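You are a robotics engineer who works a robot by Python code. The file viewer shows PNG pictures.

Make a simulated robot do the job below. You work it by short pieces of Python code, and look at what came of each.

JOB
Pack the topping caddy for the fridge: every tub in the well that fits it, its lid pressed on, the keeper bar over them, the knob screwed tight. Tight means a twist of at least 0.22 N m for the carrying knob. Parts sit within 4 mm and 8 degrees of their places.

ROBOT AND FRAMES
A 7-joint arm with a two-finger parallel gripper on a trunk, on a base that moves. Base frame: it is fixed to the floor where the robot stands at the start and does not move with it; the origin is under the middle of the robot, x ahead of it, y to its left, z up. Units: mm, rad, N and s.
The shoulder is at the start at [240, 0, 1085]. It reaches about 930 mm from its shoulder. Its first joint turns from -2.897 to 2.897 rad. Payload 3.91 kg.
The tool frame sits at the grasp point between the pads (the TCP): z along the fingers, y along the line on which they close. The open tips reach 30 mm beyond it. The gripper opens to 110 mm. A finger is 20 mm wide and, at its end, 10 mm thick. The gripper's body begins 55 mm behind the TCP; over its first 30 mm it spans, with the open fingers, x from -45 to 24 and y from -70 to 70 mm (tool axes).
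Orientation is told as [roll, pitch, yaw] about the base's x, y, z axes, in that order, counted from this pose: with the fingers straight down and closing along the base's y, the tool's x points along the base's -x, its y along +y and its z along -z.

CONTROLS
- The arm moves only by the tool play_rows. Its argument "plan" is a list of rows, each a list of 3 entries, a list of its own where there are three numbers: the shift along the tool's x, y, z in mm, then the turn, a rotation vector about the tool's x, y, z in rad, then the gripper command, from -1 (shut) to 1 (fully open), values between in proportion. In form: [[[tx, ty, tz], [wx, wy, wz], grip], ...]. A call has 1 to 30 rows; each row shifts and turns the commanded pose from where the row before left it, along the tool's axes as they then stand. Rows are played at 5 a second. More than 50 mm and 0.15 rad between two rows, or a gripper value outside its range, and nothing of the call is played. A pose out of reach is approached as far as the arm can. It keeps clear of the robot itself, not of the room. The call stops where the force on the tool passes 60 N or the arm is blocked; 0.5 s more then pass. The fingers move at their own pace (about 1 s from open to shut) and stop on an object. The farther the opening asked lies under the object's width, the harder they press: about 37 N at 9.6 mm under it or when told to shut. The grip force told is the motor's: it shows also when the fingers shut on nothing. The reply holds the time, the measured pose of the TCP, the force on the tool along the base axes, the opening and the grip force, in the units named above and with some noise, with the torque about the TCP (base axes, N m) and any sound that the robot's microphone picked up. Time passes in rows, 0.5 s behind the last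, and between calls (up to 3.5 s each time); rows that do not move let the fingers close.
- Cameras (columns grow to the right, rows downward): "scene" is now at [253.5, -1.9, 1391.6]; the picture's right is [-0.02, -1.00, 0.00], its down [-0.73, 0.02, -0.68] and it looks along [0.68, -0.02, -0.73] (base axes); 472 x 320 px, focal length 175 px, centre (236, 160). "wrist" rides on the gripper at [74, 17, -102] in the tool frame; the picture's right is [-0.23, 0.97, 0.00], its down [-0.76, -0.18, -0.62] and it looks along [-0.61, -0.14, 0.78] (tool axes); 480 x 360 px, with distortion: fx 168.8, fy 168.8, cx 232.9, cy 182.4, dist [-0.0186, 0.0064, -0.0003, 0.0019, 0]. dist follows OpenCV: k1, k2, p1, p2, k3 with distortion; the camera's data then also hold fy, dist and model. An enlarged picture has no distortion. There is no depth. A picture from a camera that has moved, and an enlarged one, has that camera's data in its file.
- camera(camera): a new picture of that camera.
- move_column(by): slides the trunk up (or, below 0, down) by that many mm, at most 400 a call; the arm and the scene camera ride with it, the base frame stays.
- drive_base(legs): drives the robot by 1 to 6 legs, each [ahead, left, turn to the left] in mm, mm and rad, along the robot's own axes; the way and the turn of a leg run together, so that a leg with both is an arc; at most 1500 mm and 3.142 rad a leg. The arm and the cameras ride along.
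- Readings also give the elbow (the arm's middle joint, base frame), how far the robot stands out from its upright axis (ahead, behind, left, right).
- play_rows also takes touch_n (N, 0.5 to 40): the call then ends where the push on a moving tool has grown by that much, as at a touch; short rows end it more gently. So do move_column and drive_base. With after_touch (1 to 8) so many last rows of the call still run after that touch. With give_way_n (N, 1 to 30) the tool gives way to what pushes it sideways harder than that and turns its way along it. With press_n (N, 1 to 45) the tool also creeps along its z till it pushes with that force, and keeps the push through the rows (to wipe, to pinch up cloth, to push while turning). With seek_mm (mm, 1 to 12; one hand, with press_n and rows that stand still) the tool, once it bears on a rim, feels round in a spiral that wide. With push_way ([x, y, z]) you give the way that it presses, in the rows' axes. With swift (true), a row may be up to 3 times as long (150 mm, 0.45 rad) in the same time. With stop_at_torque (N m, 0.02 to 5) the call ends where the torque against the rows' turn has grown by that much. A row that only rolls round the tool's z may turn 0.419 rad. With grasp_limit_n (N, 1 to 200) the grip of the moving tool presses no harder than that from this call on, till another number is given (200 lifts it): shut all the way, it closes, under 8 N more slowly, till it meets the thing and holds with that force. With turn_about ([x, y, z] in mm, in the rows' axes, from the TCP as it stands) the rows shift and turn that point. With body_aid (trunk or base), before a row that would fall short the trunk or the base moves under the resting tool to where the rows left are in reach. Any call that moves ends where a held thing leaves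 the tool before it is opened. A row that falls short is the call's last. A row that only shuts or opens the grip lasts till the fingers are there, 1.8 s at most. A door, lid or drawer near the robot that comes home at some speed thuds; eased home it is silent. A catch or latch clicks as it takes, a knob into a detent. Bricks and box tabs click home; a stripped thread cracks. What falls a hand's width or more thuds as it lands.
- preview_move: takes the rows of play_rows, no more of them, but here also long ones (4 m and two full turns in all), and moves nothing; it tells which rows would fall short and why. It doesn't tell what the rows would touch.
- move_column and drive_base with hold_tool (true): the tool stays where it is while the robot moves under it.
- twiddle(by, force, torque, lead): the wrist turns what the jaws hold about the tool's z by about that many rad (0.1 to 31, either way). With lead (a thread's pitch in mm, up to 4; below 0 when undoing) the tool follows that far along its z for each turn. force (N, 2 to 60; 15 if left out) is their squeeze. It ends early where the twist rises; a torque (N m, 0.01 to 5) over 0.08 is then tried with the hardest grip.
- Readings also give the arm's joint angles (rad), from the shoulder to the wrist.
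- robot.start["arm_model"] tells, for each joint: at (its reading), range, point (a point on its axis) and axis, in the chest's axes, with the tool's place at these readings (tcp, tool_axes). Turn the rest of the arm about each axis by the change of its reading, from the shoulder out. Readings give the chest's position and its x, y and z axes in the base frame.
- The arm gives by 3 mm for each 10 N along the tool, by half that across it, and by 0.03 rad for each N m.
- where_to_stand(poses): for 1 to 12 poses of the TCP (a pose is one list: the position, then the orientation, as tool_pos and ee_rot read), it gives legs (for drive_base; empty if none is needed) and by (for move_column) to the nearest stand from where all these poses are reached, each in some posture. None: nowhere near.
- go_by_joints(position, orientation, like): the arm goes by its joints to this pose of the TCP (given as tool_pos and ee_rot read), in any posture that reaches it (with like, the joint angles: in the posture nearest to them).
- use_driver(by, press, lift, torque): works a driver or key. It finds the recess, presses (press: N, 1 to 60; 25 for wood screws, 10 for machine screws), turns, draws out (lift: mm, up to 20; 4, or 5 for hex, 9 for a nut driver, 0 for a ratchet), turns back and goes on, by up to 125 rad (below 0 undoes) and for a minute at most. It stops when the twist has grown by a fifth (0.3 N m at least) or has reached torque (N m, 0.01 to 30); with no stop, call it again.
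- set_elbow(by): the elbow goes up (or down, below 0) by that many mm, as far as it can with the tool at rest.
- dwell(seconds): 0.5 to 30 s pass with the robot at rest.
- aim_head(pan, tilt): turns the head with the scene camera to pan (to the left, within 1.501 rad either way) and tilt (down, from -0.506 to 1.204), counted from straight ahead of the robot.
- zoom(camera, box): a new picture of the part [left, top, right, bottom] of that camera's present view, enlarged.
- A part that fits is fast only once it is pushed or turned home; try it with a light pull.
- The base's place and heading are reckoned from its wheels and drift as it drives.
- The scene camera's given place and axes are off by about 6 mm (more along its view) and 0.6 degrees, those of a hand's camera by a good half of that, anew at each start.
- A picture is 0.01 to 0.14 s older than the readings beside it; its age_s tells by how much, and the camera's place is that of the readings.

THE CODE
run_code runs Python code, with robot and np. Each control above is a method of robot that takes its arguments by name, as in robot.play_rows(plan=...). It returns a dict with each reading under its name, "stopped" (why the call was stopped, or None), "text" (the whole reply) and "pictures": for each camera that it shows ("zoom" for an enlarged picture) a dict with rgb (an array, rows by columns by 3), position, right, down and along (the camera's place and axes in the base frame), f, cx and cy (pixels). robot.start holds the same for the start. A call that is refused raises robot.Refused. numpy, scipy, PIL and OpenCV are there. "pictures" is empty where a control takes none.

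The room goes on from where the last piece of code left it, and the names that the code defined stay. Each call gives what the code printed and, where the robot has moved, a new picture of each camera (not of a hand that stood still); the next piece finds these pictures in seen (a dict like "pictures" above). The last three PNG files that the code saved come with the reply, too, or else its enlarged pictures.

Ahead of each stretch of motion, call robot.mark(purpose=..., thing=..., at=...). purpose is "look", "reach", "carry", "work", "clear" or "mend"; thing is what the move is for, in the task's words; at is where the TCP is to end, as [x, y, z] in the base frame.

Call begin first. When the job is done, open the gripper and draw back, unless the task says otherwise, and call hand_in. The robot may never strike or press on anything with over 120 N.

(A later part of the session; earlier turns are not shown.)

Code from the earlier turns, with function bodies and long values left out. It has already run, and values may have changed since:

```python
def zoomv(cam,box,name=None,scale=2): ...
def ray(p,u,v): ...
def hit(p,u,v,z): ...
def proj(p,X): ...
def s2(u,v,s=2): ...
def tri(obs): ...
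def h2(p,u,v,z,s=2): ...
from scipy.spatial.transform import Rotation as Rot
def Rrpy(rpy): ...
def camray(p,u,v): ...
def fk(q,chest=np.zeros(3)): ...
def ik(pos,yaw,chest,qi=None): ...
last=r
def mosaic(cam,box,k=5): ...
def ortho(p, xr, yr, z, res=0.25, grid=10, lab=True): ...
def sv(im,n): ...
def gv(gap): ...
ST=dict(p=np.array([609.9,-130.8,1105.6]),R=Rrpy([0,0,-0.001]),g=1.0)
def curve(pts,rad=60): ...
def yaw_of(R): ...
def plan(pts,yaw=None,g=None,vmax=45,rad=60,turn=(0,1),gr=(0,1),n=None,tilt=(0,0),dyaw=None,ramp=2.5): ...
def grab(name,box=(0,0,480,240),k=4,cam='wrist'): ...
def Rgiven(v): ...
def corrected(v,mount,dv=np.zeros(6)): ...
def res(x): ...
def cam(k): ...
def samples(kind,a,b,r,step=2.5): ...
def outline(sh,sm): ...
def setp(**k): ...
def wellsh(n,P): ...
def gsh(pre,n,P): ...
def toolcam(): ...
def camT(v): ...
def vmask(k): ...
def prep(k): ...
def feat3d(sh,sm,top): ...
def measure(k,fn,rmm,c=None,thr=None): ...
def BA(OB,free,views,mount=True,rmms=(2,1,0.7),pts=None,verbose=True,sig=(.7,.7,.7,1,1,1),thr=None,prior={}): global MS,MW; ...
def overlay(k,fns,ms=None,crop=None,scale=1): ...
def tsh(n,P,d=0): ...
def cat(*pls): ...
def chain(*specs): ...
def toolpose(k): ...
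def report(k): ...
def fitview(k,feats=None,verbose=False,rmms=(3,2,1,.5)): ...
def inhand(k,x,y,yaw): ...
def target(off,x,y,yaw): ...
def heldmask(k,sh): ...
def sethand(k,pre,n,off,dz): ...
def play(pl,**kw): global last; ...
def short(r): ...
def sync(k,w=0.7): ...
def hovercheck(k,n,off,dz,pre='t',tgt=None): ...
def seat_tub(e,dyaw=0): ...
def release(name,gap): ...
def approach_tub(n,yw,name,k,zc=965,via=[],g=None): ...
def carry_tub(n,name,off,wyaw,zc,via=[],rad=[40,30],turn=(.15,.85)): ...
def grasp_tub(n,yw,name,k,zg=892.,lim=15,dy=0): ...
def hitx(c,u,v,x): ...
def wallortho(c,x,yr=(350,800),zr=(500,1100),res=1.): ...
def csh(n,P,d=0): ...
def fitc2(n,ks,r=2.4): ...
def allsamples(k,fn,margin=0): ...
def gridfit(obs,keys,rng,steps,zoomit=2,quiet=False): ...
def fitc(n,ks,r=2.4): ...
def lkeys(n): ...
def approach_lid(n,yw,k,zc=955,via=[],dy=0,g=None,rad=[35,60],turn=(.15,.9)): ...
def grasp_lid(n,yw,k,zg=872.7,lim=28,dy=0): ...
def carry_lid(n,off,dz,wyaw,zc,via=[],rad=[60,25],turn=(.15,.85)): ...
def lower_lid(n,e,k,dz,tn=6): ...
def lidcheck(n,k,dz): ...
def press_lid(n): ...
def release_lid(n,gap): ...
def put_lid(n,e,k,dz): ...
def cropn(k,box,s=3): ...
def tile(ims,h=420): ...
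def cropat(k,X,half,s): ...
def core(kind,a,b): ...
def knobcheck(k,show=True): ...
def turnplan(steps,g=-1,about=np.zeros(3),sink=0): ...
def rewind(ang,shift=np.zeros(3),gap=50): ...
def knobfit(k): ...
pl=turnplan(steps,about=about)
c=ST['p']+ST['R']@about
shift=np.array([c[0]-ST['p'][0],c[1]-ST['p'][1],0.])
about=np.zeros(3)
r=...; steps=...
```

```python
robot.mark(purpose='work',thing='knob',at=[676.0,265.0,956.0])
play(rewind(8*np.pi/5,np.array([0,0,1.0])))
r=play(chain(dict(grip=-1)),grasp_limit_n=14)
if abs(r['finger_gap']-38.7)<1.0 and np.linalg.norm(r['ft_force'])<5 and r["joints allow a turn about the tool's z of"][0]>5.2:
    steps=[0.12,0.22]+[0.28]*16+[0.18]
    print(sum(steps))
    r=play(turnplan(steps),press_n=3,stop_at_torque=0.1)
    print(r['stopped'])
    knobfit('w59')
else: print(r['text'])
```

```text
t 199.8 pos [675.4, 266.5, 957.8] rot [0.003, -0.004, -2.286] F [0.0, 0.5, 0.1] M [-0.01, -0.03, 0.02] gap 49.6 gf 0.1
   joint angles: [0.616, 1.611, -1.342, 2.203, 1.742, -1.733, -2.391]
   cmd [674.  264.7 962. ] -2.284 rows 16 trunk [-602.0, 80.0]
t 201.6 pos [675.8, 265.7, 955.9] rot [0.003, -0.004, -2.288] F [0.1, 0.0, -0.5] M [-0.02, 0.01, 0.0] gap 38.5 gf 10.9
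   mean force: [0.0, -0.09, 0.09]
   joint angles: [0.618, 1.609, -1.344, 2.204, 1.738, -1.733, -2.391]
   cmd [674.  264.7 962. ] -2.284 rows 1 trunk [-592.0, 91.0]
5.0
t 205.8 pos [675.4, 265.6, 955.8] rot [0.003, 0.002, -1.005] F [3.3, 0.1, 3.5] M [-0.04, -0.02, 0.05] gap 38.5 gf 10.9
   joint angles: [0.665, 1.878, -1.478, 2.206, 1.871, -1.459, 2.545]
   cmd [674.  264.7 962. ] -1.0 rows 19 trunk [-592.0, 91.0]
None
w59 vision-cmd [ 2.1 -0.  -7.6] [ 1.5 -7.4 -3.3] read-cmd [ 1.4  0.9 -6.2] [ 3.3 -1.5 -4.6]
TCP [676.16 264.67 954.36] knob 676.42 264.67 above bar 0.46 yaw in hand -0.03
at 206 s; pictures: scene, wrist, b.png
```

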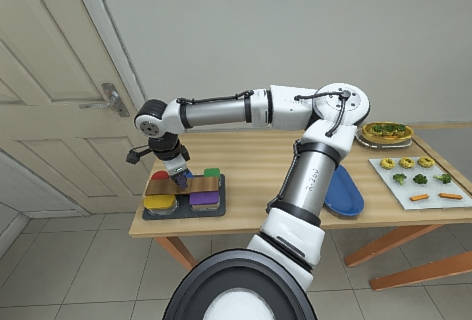

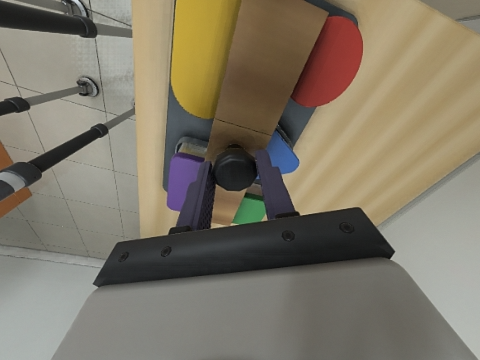

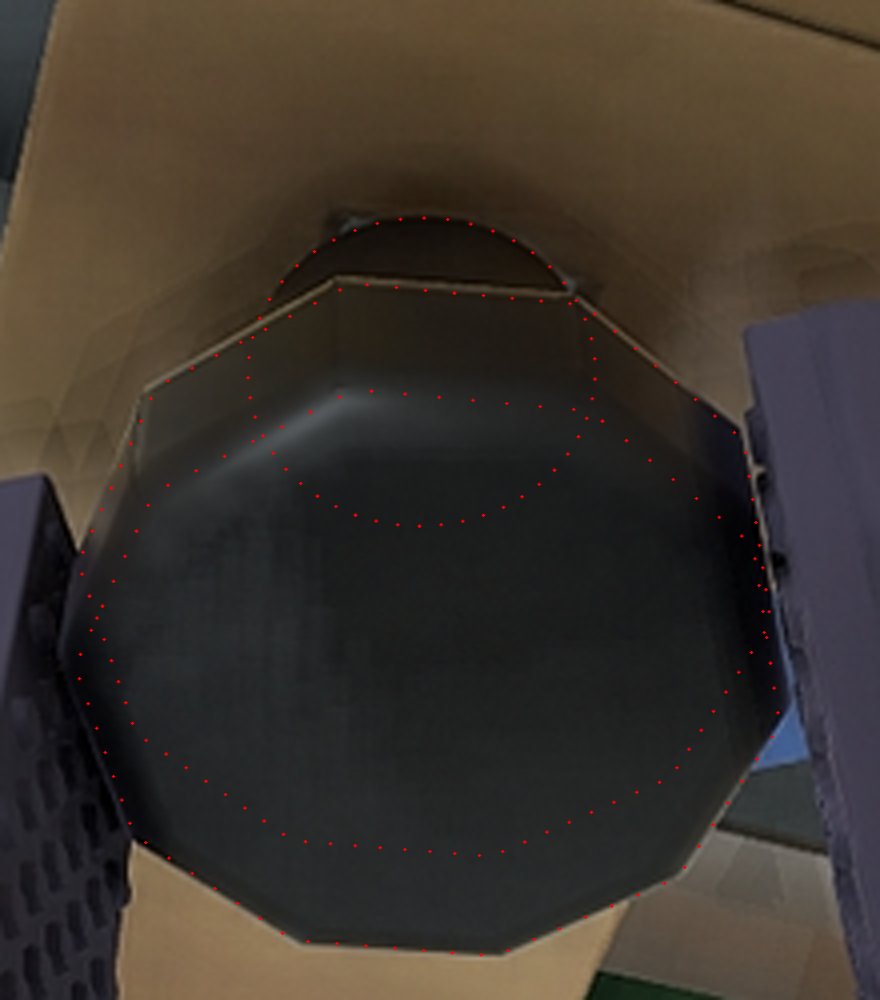

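```python
robot.mark(purpose='work',thing='knob',at=[676.0,265.0,955.0])
play(rewind(8*np.pi/5,np.array([0,0,1.0])))
r=play(chain(dict(grip=-1)),grasp_limit_n=16)
if abs(r['finger_gap']-38.5)<1.0 and np.linalg.norm(r['ft_force'])<5 and r["joints allow a turn about the tool's z of"][0]>5.0:
    steps=[0.1]+[0.14]*29
    print(sum(steps))
    y0=r['joint angles'][6]
    r=play(turnplan(steps),press_n=3,stop_at_torque=0.1)
    print(r['text'])
    knobfit('w60')
else: print(r['text'])
```

```text
t 209.9 pos [675.3, 265.4, 956.3] rot [-0.001, 0.0, -2.258] F [0.5, -0.2, -1.6] M [-0.04, 0.0, -0.05] gap 49.9 gf 0.2
   joint angles: [0.63, 1.663, -1.363, 2.203, 1.768, -1.682, -2.433]
   cmd [674.  264.7 963. ] -2.257 rows 16 trunk [-592.0, 91.0]
t 211.1 pos [674.9, 265.7, 956.3] rot [-0.001, 0.0, -2.258] F [-0.1, 0.4, 0.4] M [-0.01, 0.0, -0.01] gap 38.6 gf 14.5
   mean force: [-0.45, 0.55, -0.04]
   joint angles: [0.63, 1.66, -1.363, 2.203, 1.768, -1.682, -2.429]
   cmd [674.  264.7 963. ] -2.257 rows 1 trunk [-592.0, 91.0]
4.16
t 217.4 pos [677.3, 264.9, 954.8] rot [0.006, -0.001, -0.138] F [-0.5, 2.2, 2.4] M [0.22, 0.02, 0.06] gap 38.6 gf 14.8
   joint angles: [0.668, 1.909, -1.487, 2.203, 1.894, -1.433, 1.663]
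   cmd [674.  264.7 963. ] -0.134 rows 30 trunk [-592.0, 91.0]
time: 217.4
tool_pos: [677.3, 264.9, 954.8]
ee_rot: [0.006, -0.001, -0.138]
ft_force: [-0.5, 2.2, 2.4]
ft_torque: [0.22, 0.02, 0.06]
finger_gap: 38.6
grip_force: 14.8
joint angles: [0.668, 1.909, -1.487, 2.203, 1.894, -1.433, 1.663]
elbow: [625.2, -88.7, 1193.9]
joints allow a turn about the tool's z of: [1.396, -4.712]
trunk travel left (down, up): [-592.0, 91.0]
robot x, y, heading: [96.3, 90.0, -0.005]
stands out: [626.0, 340.0, 340.0, 340.0]
chest position: [239.3, 89.8, 1073.8]
chest axes: [[1.0, 0.0003, 0.0002], [-0.0003, 1.0, -0.0001], [-0.0002, 0.0001, 1.0]]
head pan, tilt: [-0.023, 0.824]
w60 vision-cmd [ 2.5  0.6 -9.3] [ 1.9 -3.4 -4.4] read-cmd [ 3.3  0.2 -8.2] [ 5.8 -1.8 -4.2]
TCP [676.55 265.28 953.68] knob 676.62 265.27 above bar -0.24 yaw in hand -0.01
at 217 s; pictures: scene, wrist, b.png
```

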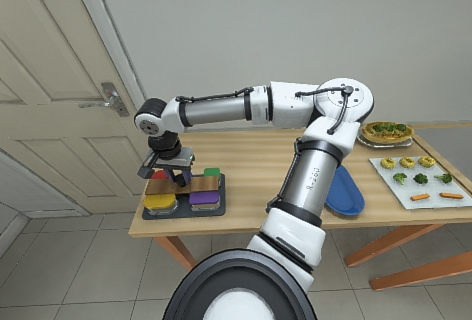

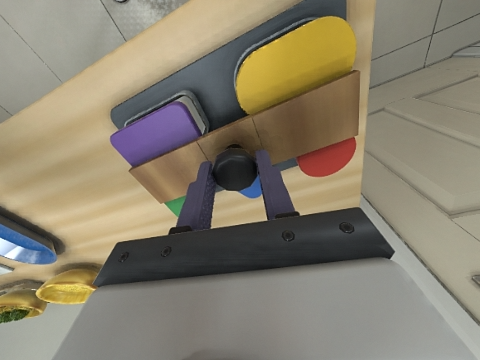

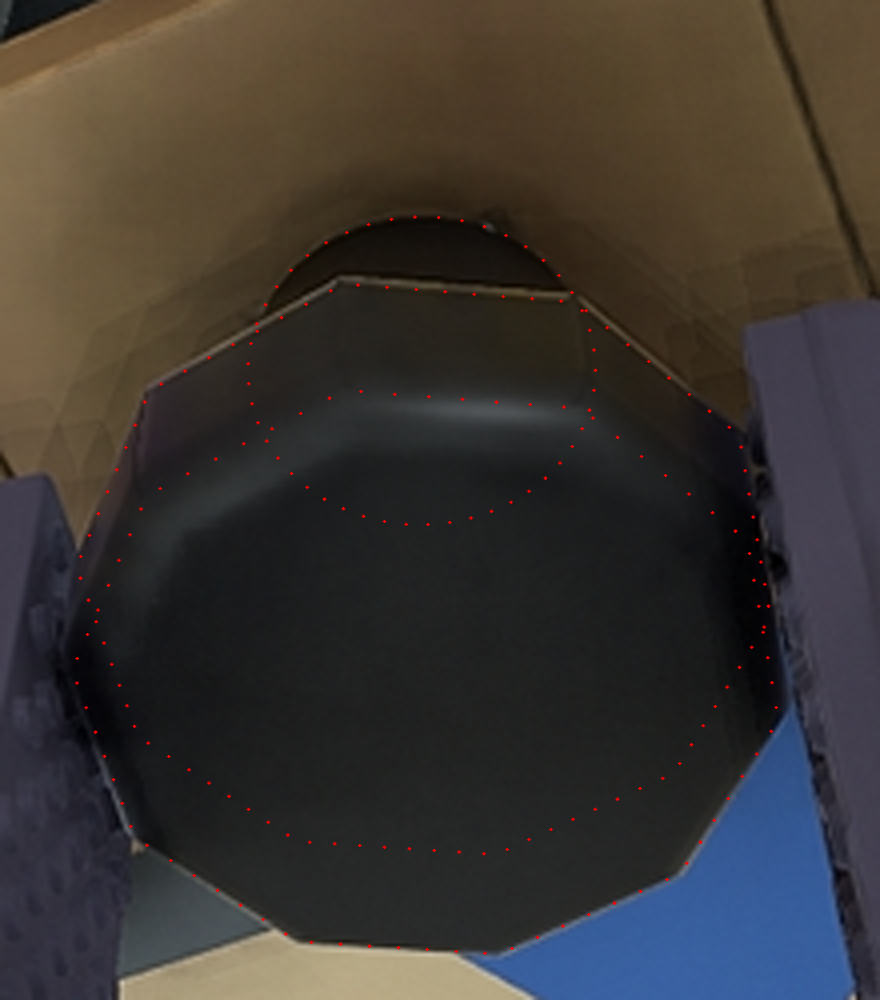

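```python
robot.mark(purpose='work',thing='knob',at=[676.5,265.0,954.5])
steps=[0.06]*21
r=play(turnplan(steps),press_n=3,stop_at_torque=0.12)
print(r['text'])
```

```text
t 223.2 pos [676.8, 264.6, 954.6] rot [0.005, 0.001, -1.392] F [0.8, 1.0, 3.9] M [0.01, -0.01, 0.17] gap 38.6 gf 14.4
   joint angles: [0.675, 2.046, -1.553, 2.206, 1.969, -1.309, 2.875]
   cmd [674.  264.7 963. ] -1.394 rows 21 trunk [-592.0, 91.0]
time: 223.2
tool_pos: [676.8, 264.6, 954.6]
ee_rot: [0.005, 0.001, -1.392]
ft_force: [0.8, 1.0, 3.9]
ft_torque: [0.01, -0.01, 0.17]
finger_gap: 38.6
grip_force: 14.4
joint angles: [0.675, 2.046, -1.553, 2.206, 1.969, -1.309, 2.875]
elbow: [613.7, -80.4, 1237.5]
joints allow a turn about the tool's z of: [0.175, -5.934]
trunk travel left (down, up): [-592.0, 91.0]
robot x, y, heading: [96.3, 90.0, -0.005]
stands out: [635.0, 340.0, 340.0, 340.0]
chest position: [239.3, 89.8, 1073.8]
chest axes: [[1.0, 0.0003, 0.0002], [-0.0003, 1.0, 0.0], [-0.0002, 0.0, 1.0]]
head pan, tilt: [-0.023, 0.824]
at 223 s; pictures: scene, wrist
```

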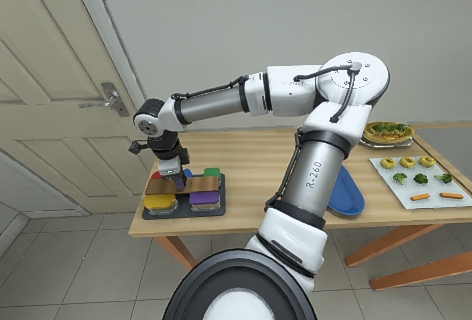

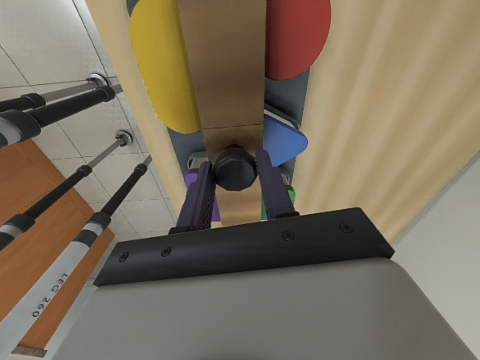

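```python
knobfit('w61')
robot.mark(purpose='work',thing='knob',at=[676.5,265.0,955.0])
play(rewind(3*np.pi/5,np.array([0,0,1.0])))
r=play(chain(dict(grip=-1)),grasp_limit_n=36)
print(r['text'])
```

```text
w61 vision-cmd [ 1.8 -0.1 -9.3] [-0.6 -9.7  3. ] read-cmd [ 2.8 -0.1 -8.4] [ 1.9 -4.7  1.8]
TCP [675.82 264.63 953.67] knob 676.02 264.67 above bar -0.04 yaw in hand -0.04
t 225.7 pos [676.9, 264.6, 954.6] rot [0.003, -0.001, 0.494] F [0.6, -0.4, -0.3] M [-0.01, 0.03, -0.03] gap 49.7 gf 0.1
   joint angles: [0.648, 1.745, -1.405, 2.203, 1.812, -1.595, 1.079]
   cmd [674.  264.7 964. ] 0.491 rows 8 trunk [-589.0, 94.0]
t 226.8 pos [676.8, 264.8, 954.6] rot [0.003, -0.001, 0.488] F [0.2, -0.8, -0.4] M [-0.02, 0.02, 0.02] gap 37.6 gf 36.4
   mean force: [-0.08, 0.26, -0.11]
   joint angles: [0.648, 1.745, -1.405, 2.203, 1.812, -1.595, 1.086]
   cmd [674.  264.7 964. ] 0.491 rows 1 trunk [-589.0, 94.0]
time: 226.8
tool_pos: [676.8, 264.8, 954.6]
ee_rot: [0.003, -0.001, 0.488]
ft_force: [0.2, -0.8, -0.4]
mean force: [-0.08, 0.26, -0.11]
ft_torque: [-0.02, 0.02, 0.02]
finger_gap: 37.6
grip_force: 36.4
joint angles: [0.648, 1.745, -1.405, 2.203, 1.812, -1.595, 1.086]
elbow: [644.6, -94.1, 1141.0]
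joints allow a turn about the tool's z of: [1.92, -4.014]
trunk travel left (down, up): [-589.0, 94.0]
robot x, y, heading: [96.4, 90.0, -0.005]
stands out: [634.0, 340.0, 340.0, 340.0]
chest position: [239.7, 90.4, 1072.7]
chest axes: [[1.0, 0.0003, 0.0], [-0.0003, 1.0, 0.0], [0.0, 0.0, 1.0]]
head pan, tilt: [-0.023, 0.824]
at 227 s; pictures: scene, wrist, b.png
```

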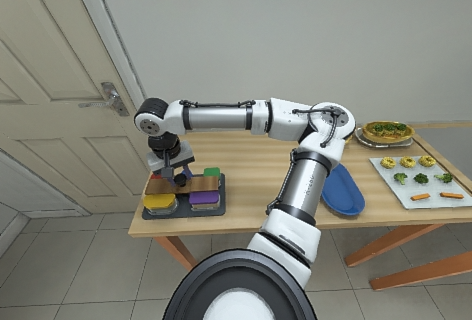

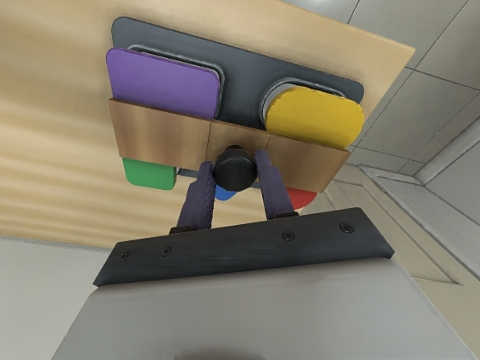

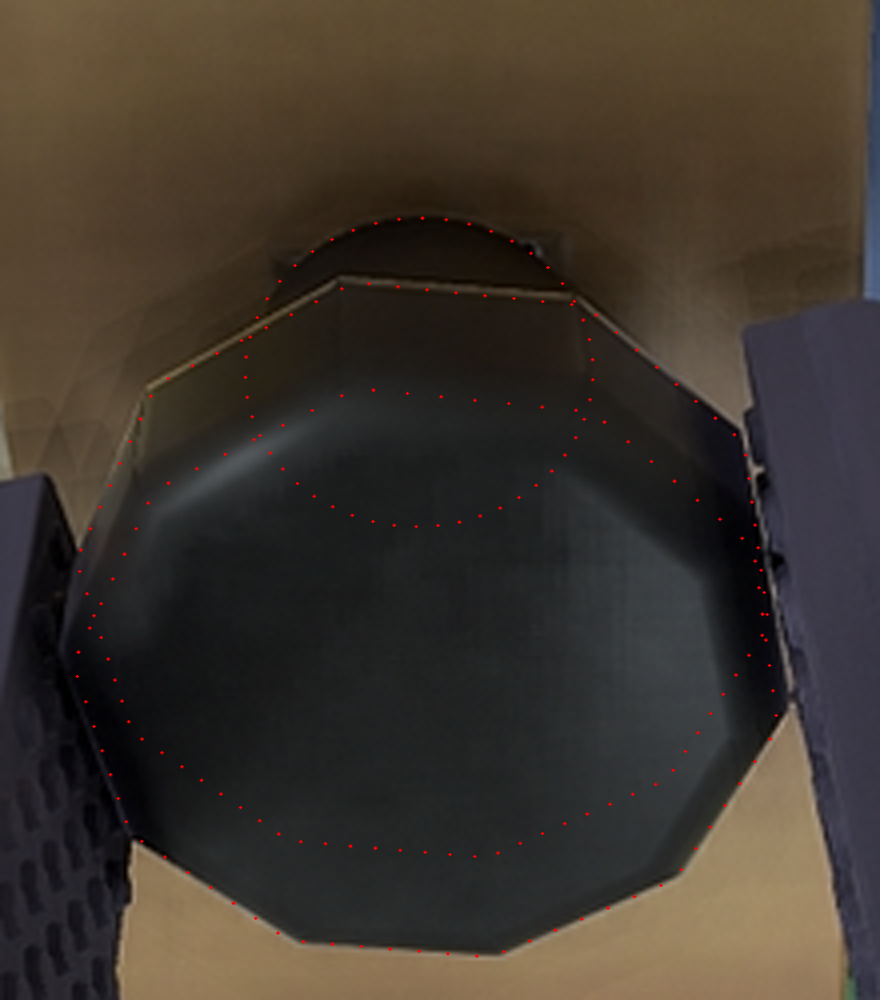

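```python
robot.mark(purpose='work',thing='knob',at=[676.5,265.0,954.5])
q0=last['joint angles'];y0=last['ee_rot'][2]
r=play(turnplan([0.035]*30),press_n=5,stop_at_torque=0.33)
print(r['text']);print('turned',y0-r['ee_rot'][2])
```

```text
t 234.0 pos [676.0, 265.9, 953.0] rot [0.003, -0.004, -0.553] F [1.0, 1.4, 4.6] M [-0.04, 0.07, 0.25] gap 37.6 gf 36.7
   joint angles: [0.656, 1.82, -1.442, 2.206, 1.843, -1.524, 2.112]
   cmd [674.  264.7 964. ] -0.559 rows 30 trunk [-589.0, 94.0]
time: 234.0
tool_pos: [676.0, 265.9, 953.0]
ee_rot: [0.003, -0.004, -0.553]
ft_force: [1.0, 1.4, 4.6]
ft_torque: [-0.04, 0.07, 0.25]
finger_gap: 37.6
grip_force: 36.7
joint angles: [0.656, 1.82, -1.442, 2.206, 1.843, -1.524, 2.112]
elbow: [637.0, -96.4, 1166.8]
joints allow a turn about the tool's z of: [0.873, -5.061]
trunk travel left (down, up): [-589.0, 94.0]
robot x, y, heading: [96.4, 90.0, -0.005]
stands out: [630.0, 340.0, 340.0, 340.0]
chest position: [239.4, 90.3, 1072.7]
chest axes: [[1.0, 0.0003, 0.0003], [-0.0003, 1.0, 0.0001], [-0.0003, -0.0001, 1.0]]
head pan, tilt: [-0.023, 0.824]
turned 1.041
at 234 s; pictures: scene, wrist
```

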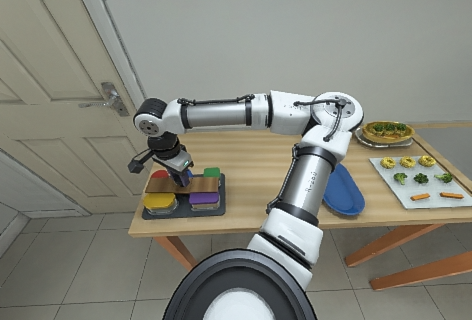

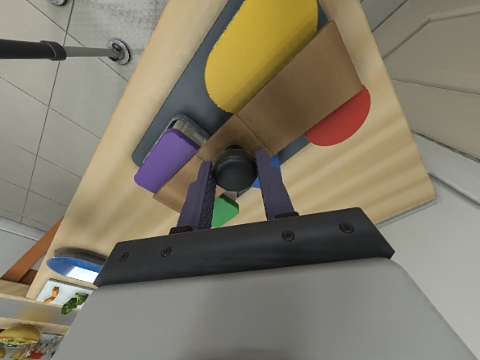

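```python
knobfit('w62')
im=mosaic('scene',[135,150,234,223],6)
try:
    sv(im,'a.png')
except Exception as e: print(e,type(im))
```

```text
w62 vision-cmd [  2.1   0.3 -10.9] [-0.4 -5.9  6.6] read-cmd [  2.    1.2 -11. ] [ 0.4 -5.   5.9]
TCP [676.15 265.03 953.15] knob 676.82 264.67 above bar -0.54 yaw in hand 0.0
'dict' object has no attribute '__array_interface__' <class 'dict'>
at 234 s; pictures: b.png
```

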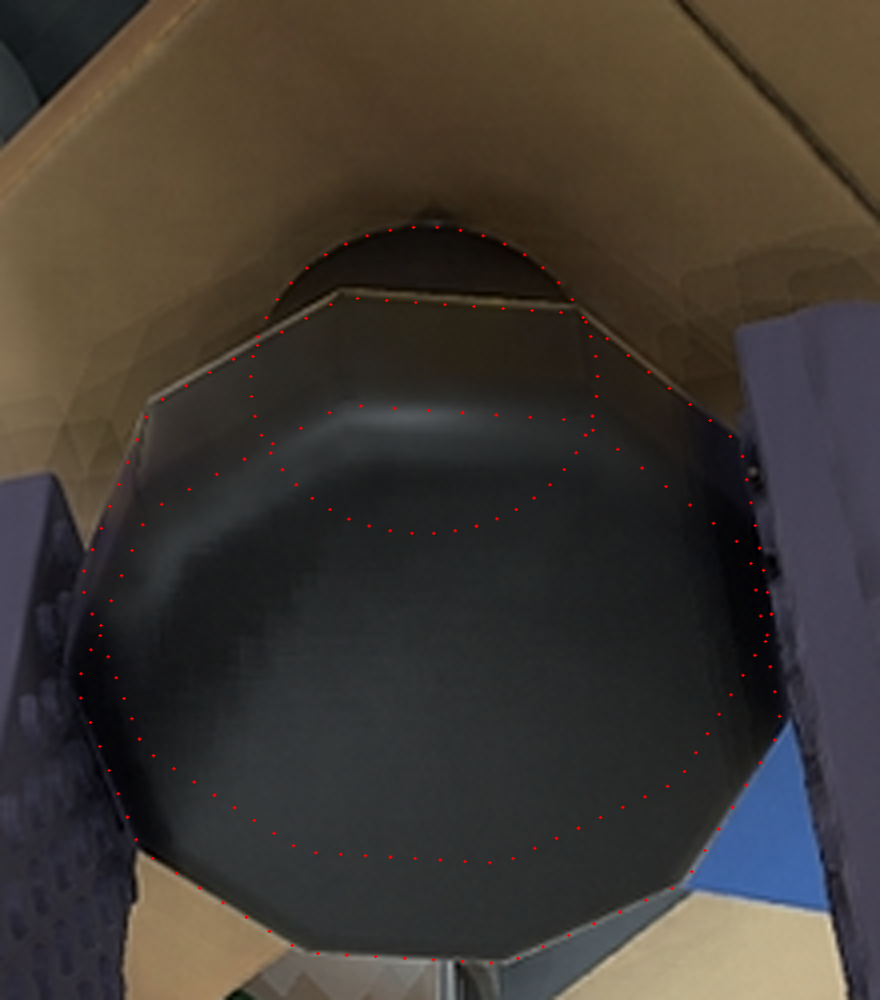

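```python
r=robot.camera(camera='wrist');print(r.keys());print(r['text'])
```

```text
dict_keys(['stopped', 'text', 'taken', 'pictures'])
taken
at 234 s; pictures: none, as the robot has not moved
```

```python
robot.mark(purpose='work',thing='knob',at=[676.5,265.0,953.0])
y0=last['ee_rot'][2]
r=play(turnplan([0.05]*15),press_n=5,stop_at_torque=0.13)
print(r['text']);print('turned',y0-r['ee_rot'][2])
```

```text
t 237.5 pos [676.1, 266.0, 952.9] rot [0.003, 0.0, -0.882] F [0.3, -0.2, 0.2] M [0.03, 0.06, -0.04] gap 37.6 gf 36.5
   joint angles: [0.66, 1.845, -1.454, 2.204, 1.859, -1.499, 2.433]
   stopped in row 7: the torque grew by the amount asked; the commanded pose is now the measured one
   cmd [674.  264.7 964. ] -0.559 rows 15 trunk [-587.0, 95.0]
time: 237.5
tool_pos: [676.1, 266.0, 952.9]
ee_rot: [0.003, 0.0, -0.882]
ft_force: [0.3, -0.2, 0.2]
ft_torque: [0.03, 0.06, -0.04]
finger_gap: 37.6
grip_force: 36.5
joint angles: [0.66, 1.845, -1.454, 2.204, 1.859, -1.499, 2.433]
elbow: [634.0, -95.9, 1173.3]
joints allow a turn about the tool's z of: [0.698, -5.411]
trunk travel left (down, up): [-587.0, 95.0]
robot x, y, heading: [96.4, 89.9, -0.005]
stands out: [634.0, 340.0, 340.0, 340.0]
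chest position: [239.6, 90.4, 1072.6]
chest axes: [[1.0, 0.0002, 0.0], [-0.0002, 1.0, 0.0], [0.0, 0.0, 1.0]]
head pan, tilt: [-0.023, 0.824]
stopped in row 7: the torque grew by the amount asked; the commanded pose is now the measured one
turned 0.32899999999999996
at 237 s; pictures: scene, wrist
```

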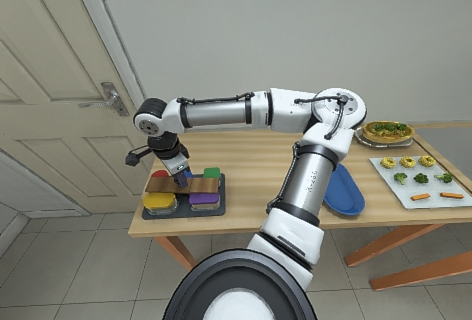

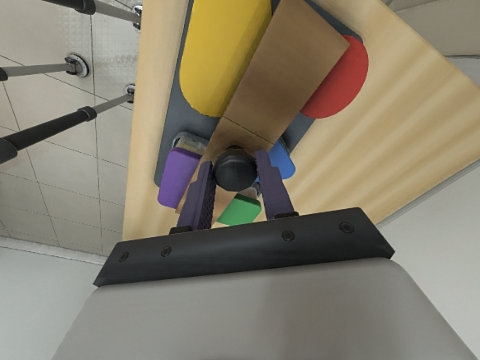

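```python
ST['p']=np.array(last['tool_pos'],float);ST['R']=ST['R']@Rot.from_rotvec([0,0,0.323]).as_matrix();print(yaw_of(ST['R']))
robot.mark(purpose='work',thing='knob',at=[676.1,266.0,952.5])
y0=last['ee_rot'][2]
r=play(turnplan([0.035]*16),press_n=5,stop_at_torque=0.38)
print(r['text']);print('turned',y0-r['ee_rot'][2])
```

```text
-0.8818514248714492
t 238.6 pos [676.1, 266.0, 952.9] rot [0.003, 0.0, -0.925] F [-1.0, -0.4, 0.5] M [-0.05, 0.02, -0.12] gap 37.6 gf 36.4
   joint angles: [0.661, 1.848, -1.454, 2.204, 1.859, -1.496, 2.475]
   stopped in row 3: the torque grew by the amount asked; the commanded pose is now the measured one
   cmd [676.1 266.  952.9] -0.882 rows 16 trunk [-588.0, 95.0]
time: 238.6
tool_pos: [676.1, 266.0, 952.9]
ee_rot: [0.003, 0.0, -0.925]
ft_force: [-1.0, -0.4, 0.5]
ft_torque: [-0.05, 0.02, -0.12]
finger_gap: 37.6
grip_force: 36.4
joint angles: [0.661, 1.848, -1.454, 2.204, 1.859, -1.496, 2.475]
elbow: [635.2, -89.7, 1175.3]
joints allow a turn about the tool's z of: [0.524, -5.411]
trunk travel left (down, up): [-588.0, 95.0]
robot x, y, heading: [96.4, 90.0, -0.005]
stands out: [635.0, 340.0, 340.0, 340.0]
chest position: [239.6, 90.4, 1072.6]
chest axes: [[1.0, 0.0003, 0.0], [-0.0003, 1.0, 0.0], [0.0, 0.0, 1.0]]
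head pan, tilt: [-0.023, 0.824]
stopped in row 3: the torque grew by the amount asked; the commanded pose is now the measured one
turned 0.04300000000000004
at 239 s; pictures: scene, wrist
```

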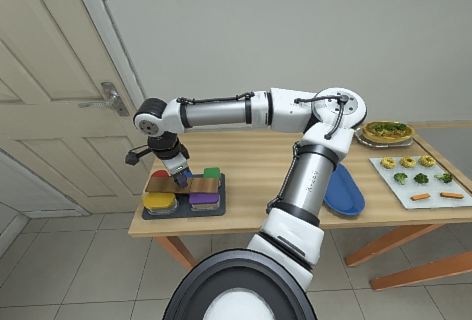

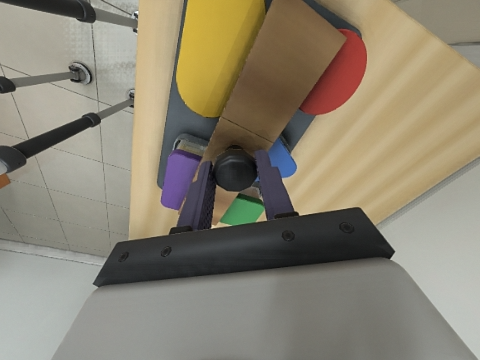

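```python
ST['p']=np.array(last['tool_pos'],float);ST['R']=ST['R']@Rot.from_rotvec([0,0,0.043]).as_matrix()
knobfit('w63')
```

```text
w63 vision-cmd [-0.  -0.9  0.2] [ 1.7 -5.1  0.5] read-cmd [0. 0. 0.] [ 1.8 -2.4 -0.1]
TCP [676.06 265.06 953.15] knob 676.42 264.67 above bar -0.44 yaw in hand -0.02
at 239 s; pictures: b.png
```

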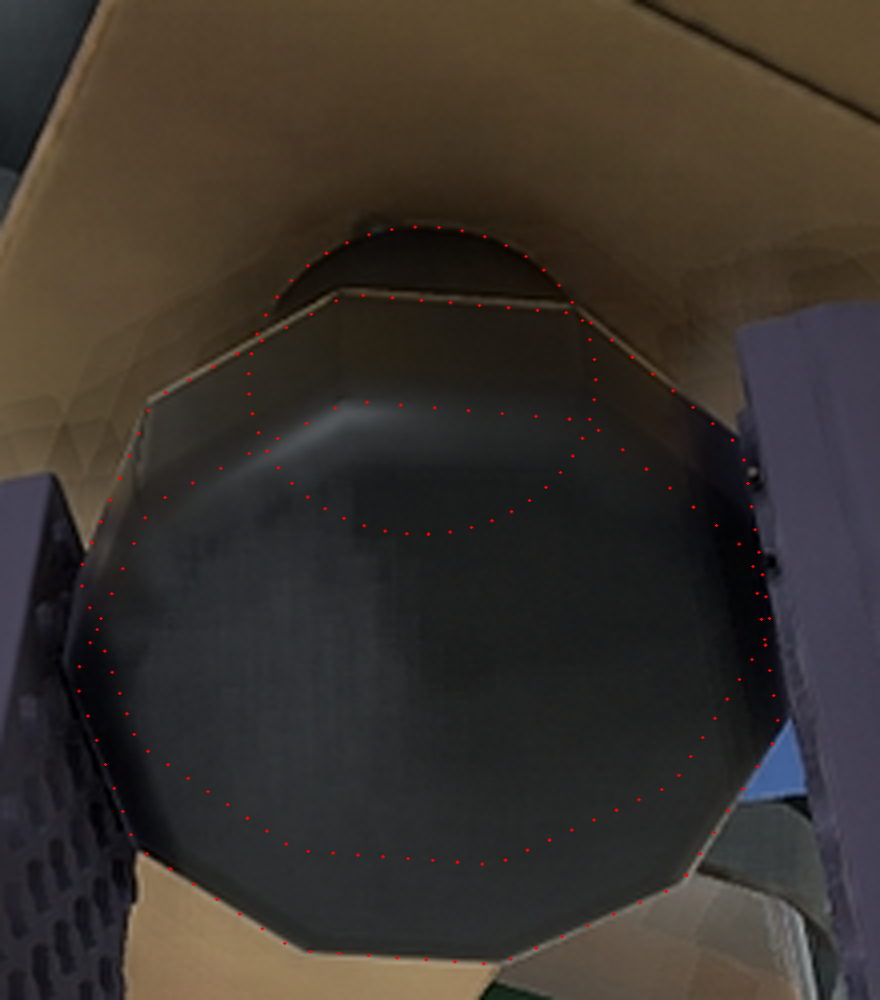

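```python
tgt=np.array([630.,262.,1090.])
pl=chain(dict(grip=gv(62)),dict(pts=[np.array([676.1,266.,1030.]),tgt],g=1,gr=(0,0.6),vmax=35,rad=40))
pv=robot.preview_move(plan=pl[0]);print(pv['text'])
robot.mark(purpose='clear',thing='knob',at=tgt.tolist())
r=play(pl)
print(r['text'])
```

```text
every row is in reach
t 240.8 pos [629.7, 260.9, 1090.9] rot [0.006, 0.0, -0.918] F [-0.7, -0.6, 0.7] M [0.0, -0.02, 0.01] gap 108.2 gf 0.1
   joint angles: [0.712, 1.991, -1.107, 2.157, 2.173, -1.682, 2.499]
   cmd [ 630.  262. 1090.] -0.925 rows 8 trunk [-588.0, 95.0]
time: 240.8
tool_pos: [629.7, 260.9, 1090.9]
ee_rot: [0.006, 0.0, -0.918]
ft_force: [-0.7, -0.6, 0.7]
ft_torque: [0.0, -0.02, 0.01]
finger_gap: 108.2
grip_force: 0.1
joint angles: [0.712, 1.991, -1.107, 2.157, 2.173, -1.682, 2.499]
elbow: [605.3, -98.2, 1235.8]
joints allow a turn about the tool's z of: [0.524, -5.585]
trunk travel left (down, up): [-588.0, 95.0]
robot x, y, heading: [96.4, 90.0, -0.005]
stands out: [594.0, 340.0, 340.0, 340.0]
chest position: [239.5, 90.4, 1073.2]
chest axes: [[1.0, 0.0003, 0.0001], [-0.0003, 1.0, 0.0], [-0.0001, 0.0, 1.0]]
head pan, tilt: [-0.023, 0.824]
at 241 s; pictures: scene, wrist
```

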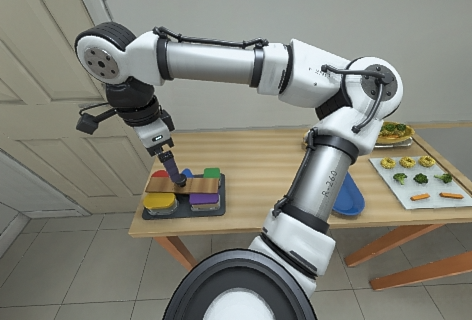

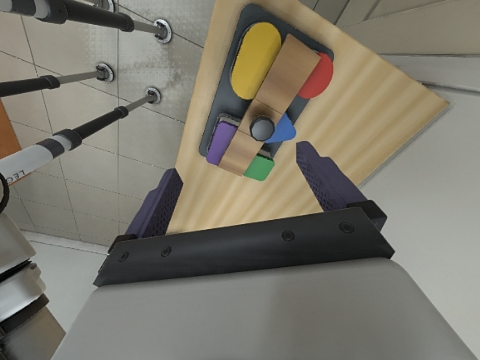

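```python
z1=robot.zoom(camera='scene',box=[138,156,232,226])['pictures']['zoom']['rgb']
z2=robot.zoom(camera='wrist',box=[150,0,400,190])['pictures']['zoom']['rgb']
z3=robot.zoom(camera='scene',box=[290,105,470,230])['pictures']['zoom']['rgb']
from PIL import Image
for z,n in((z1,'a.png'),(z2,'b.png'),(z3,'c.png')):
    im=Image.fromarray(np.asarray(z).astype('uint8'));im=im.resize((im.width*2,im.height*2),Image.LANCZOS);sv(np.asarray(im),n)
```

```text
at 241 s; pictures: a.png, b.png, c.png
```

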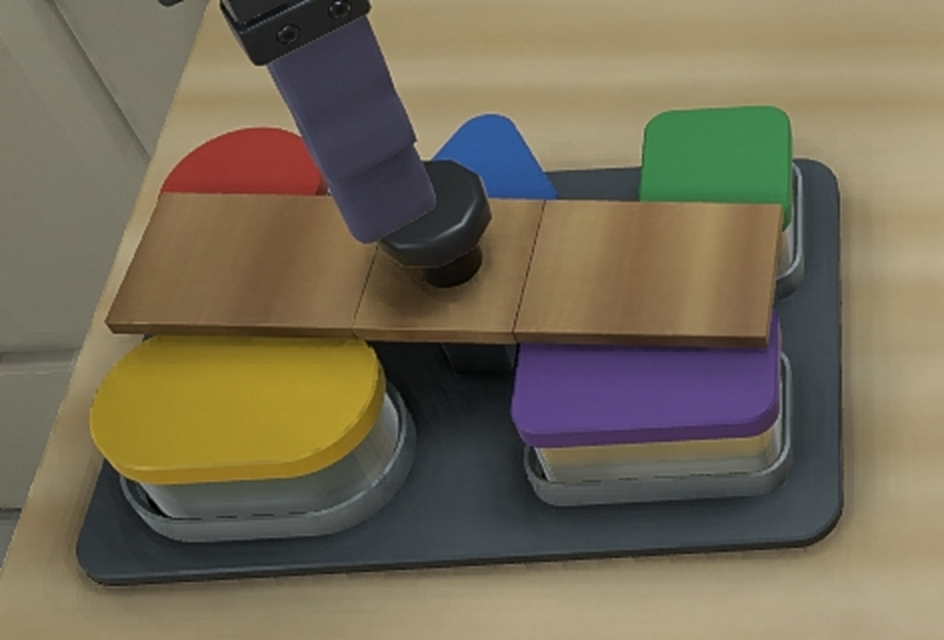

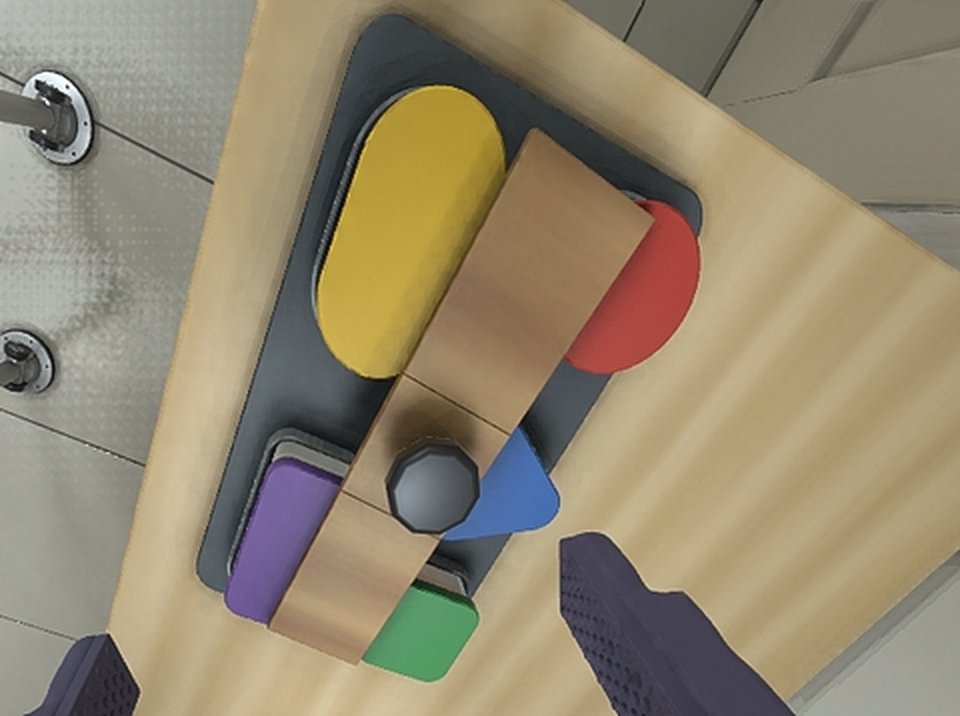

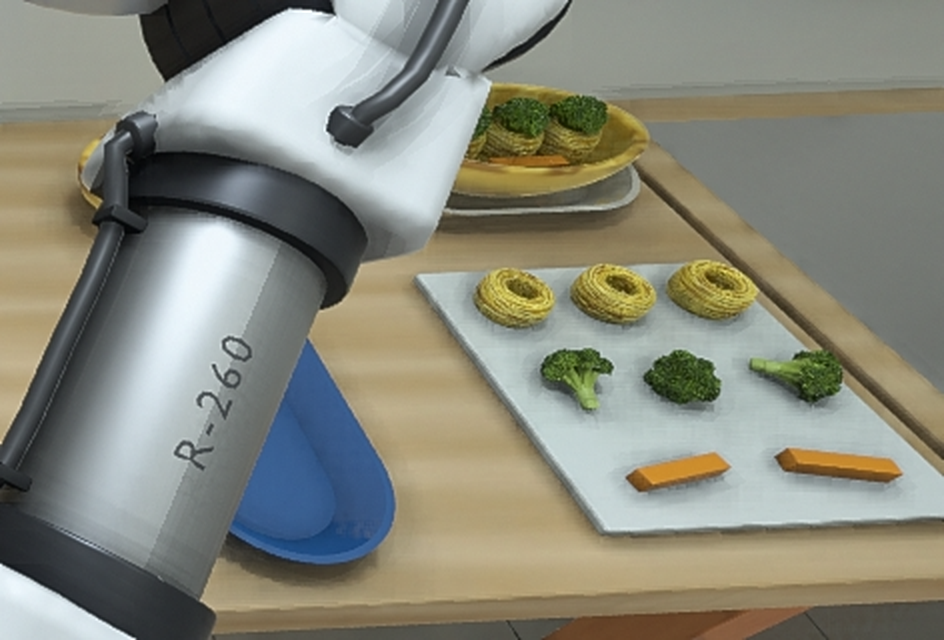

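Request:
hand_in()

```text
Handed in.
```

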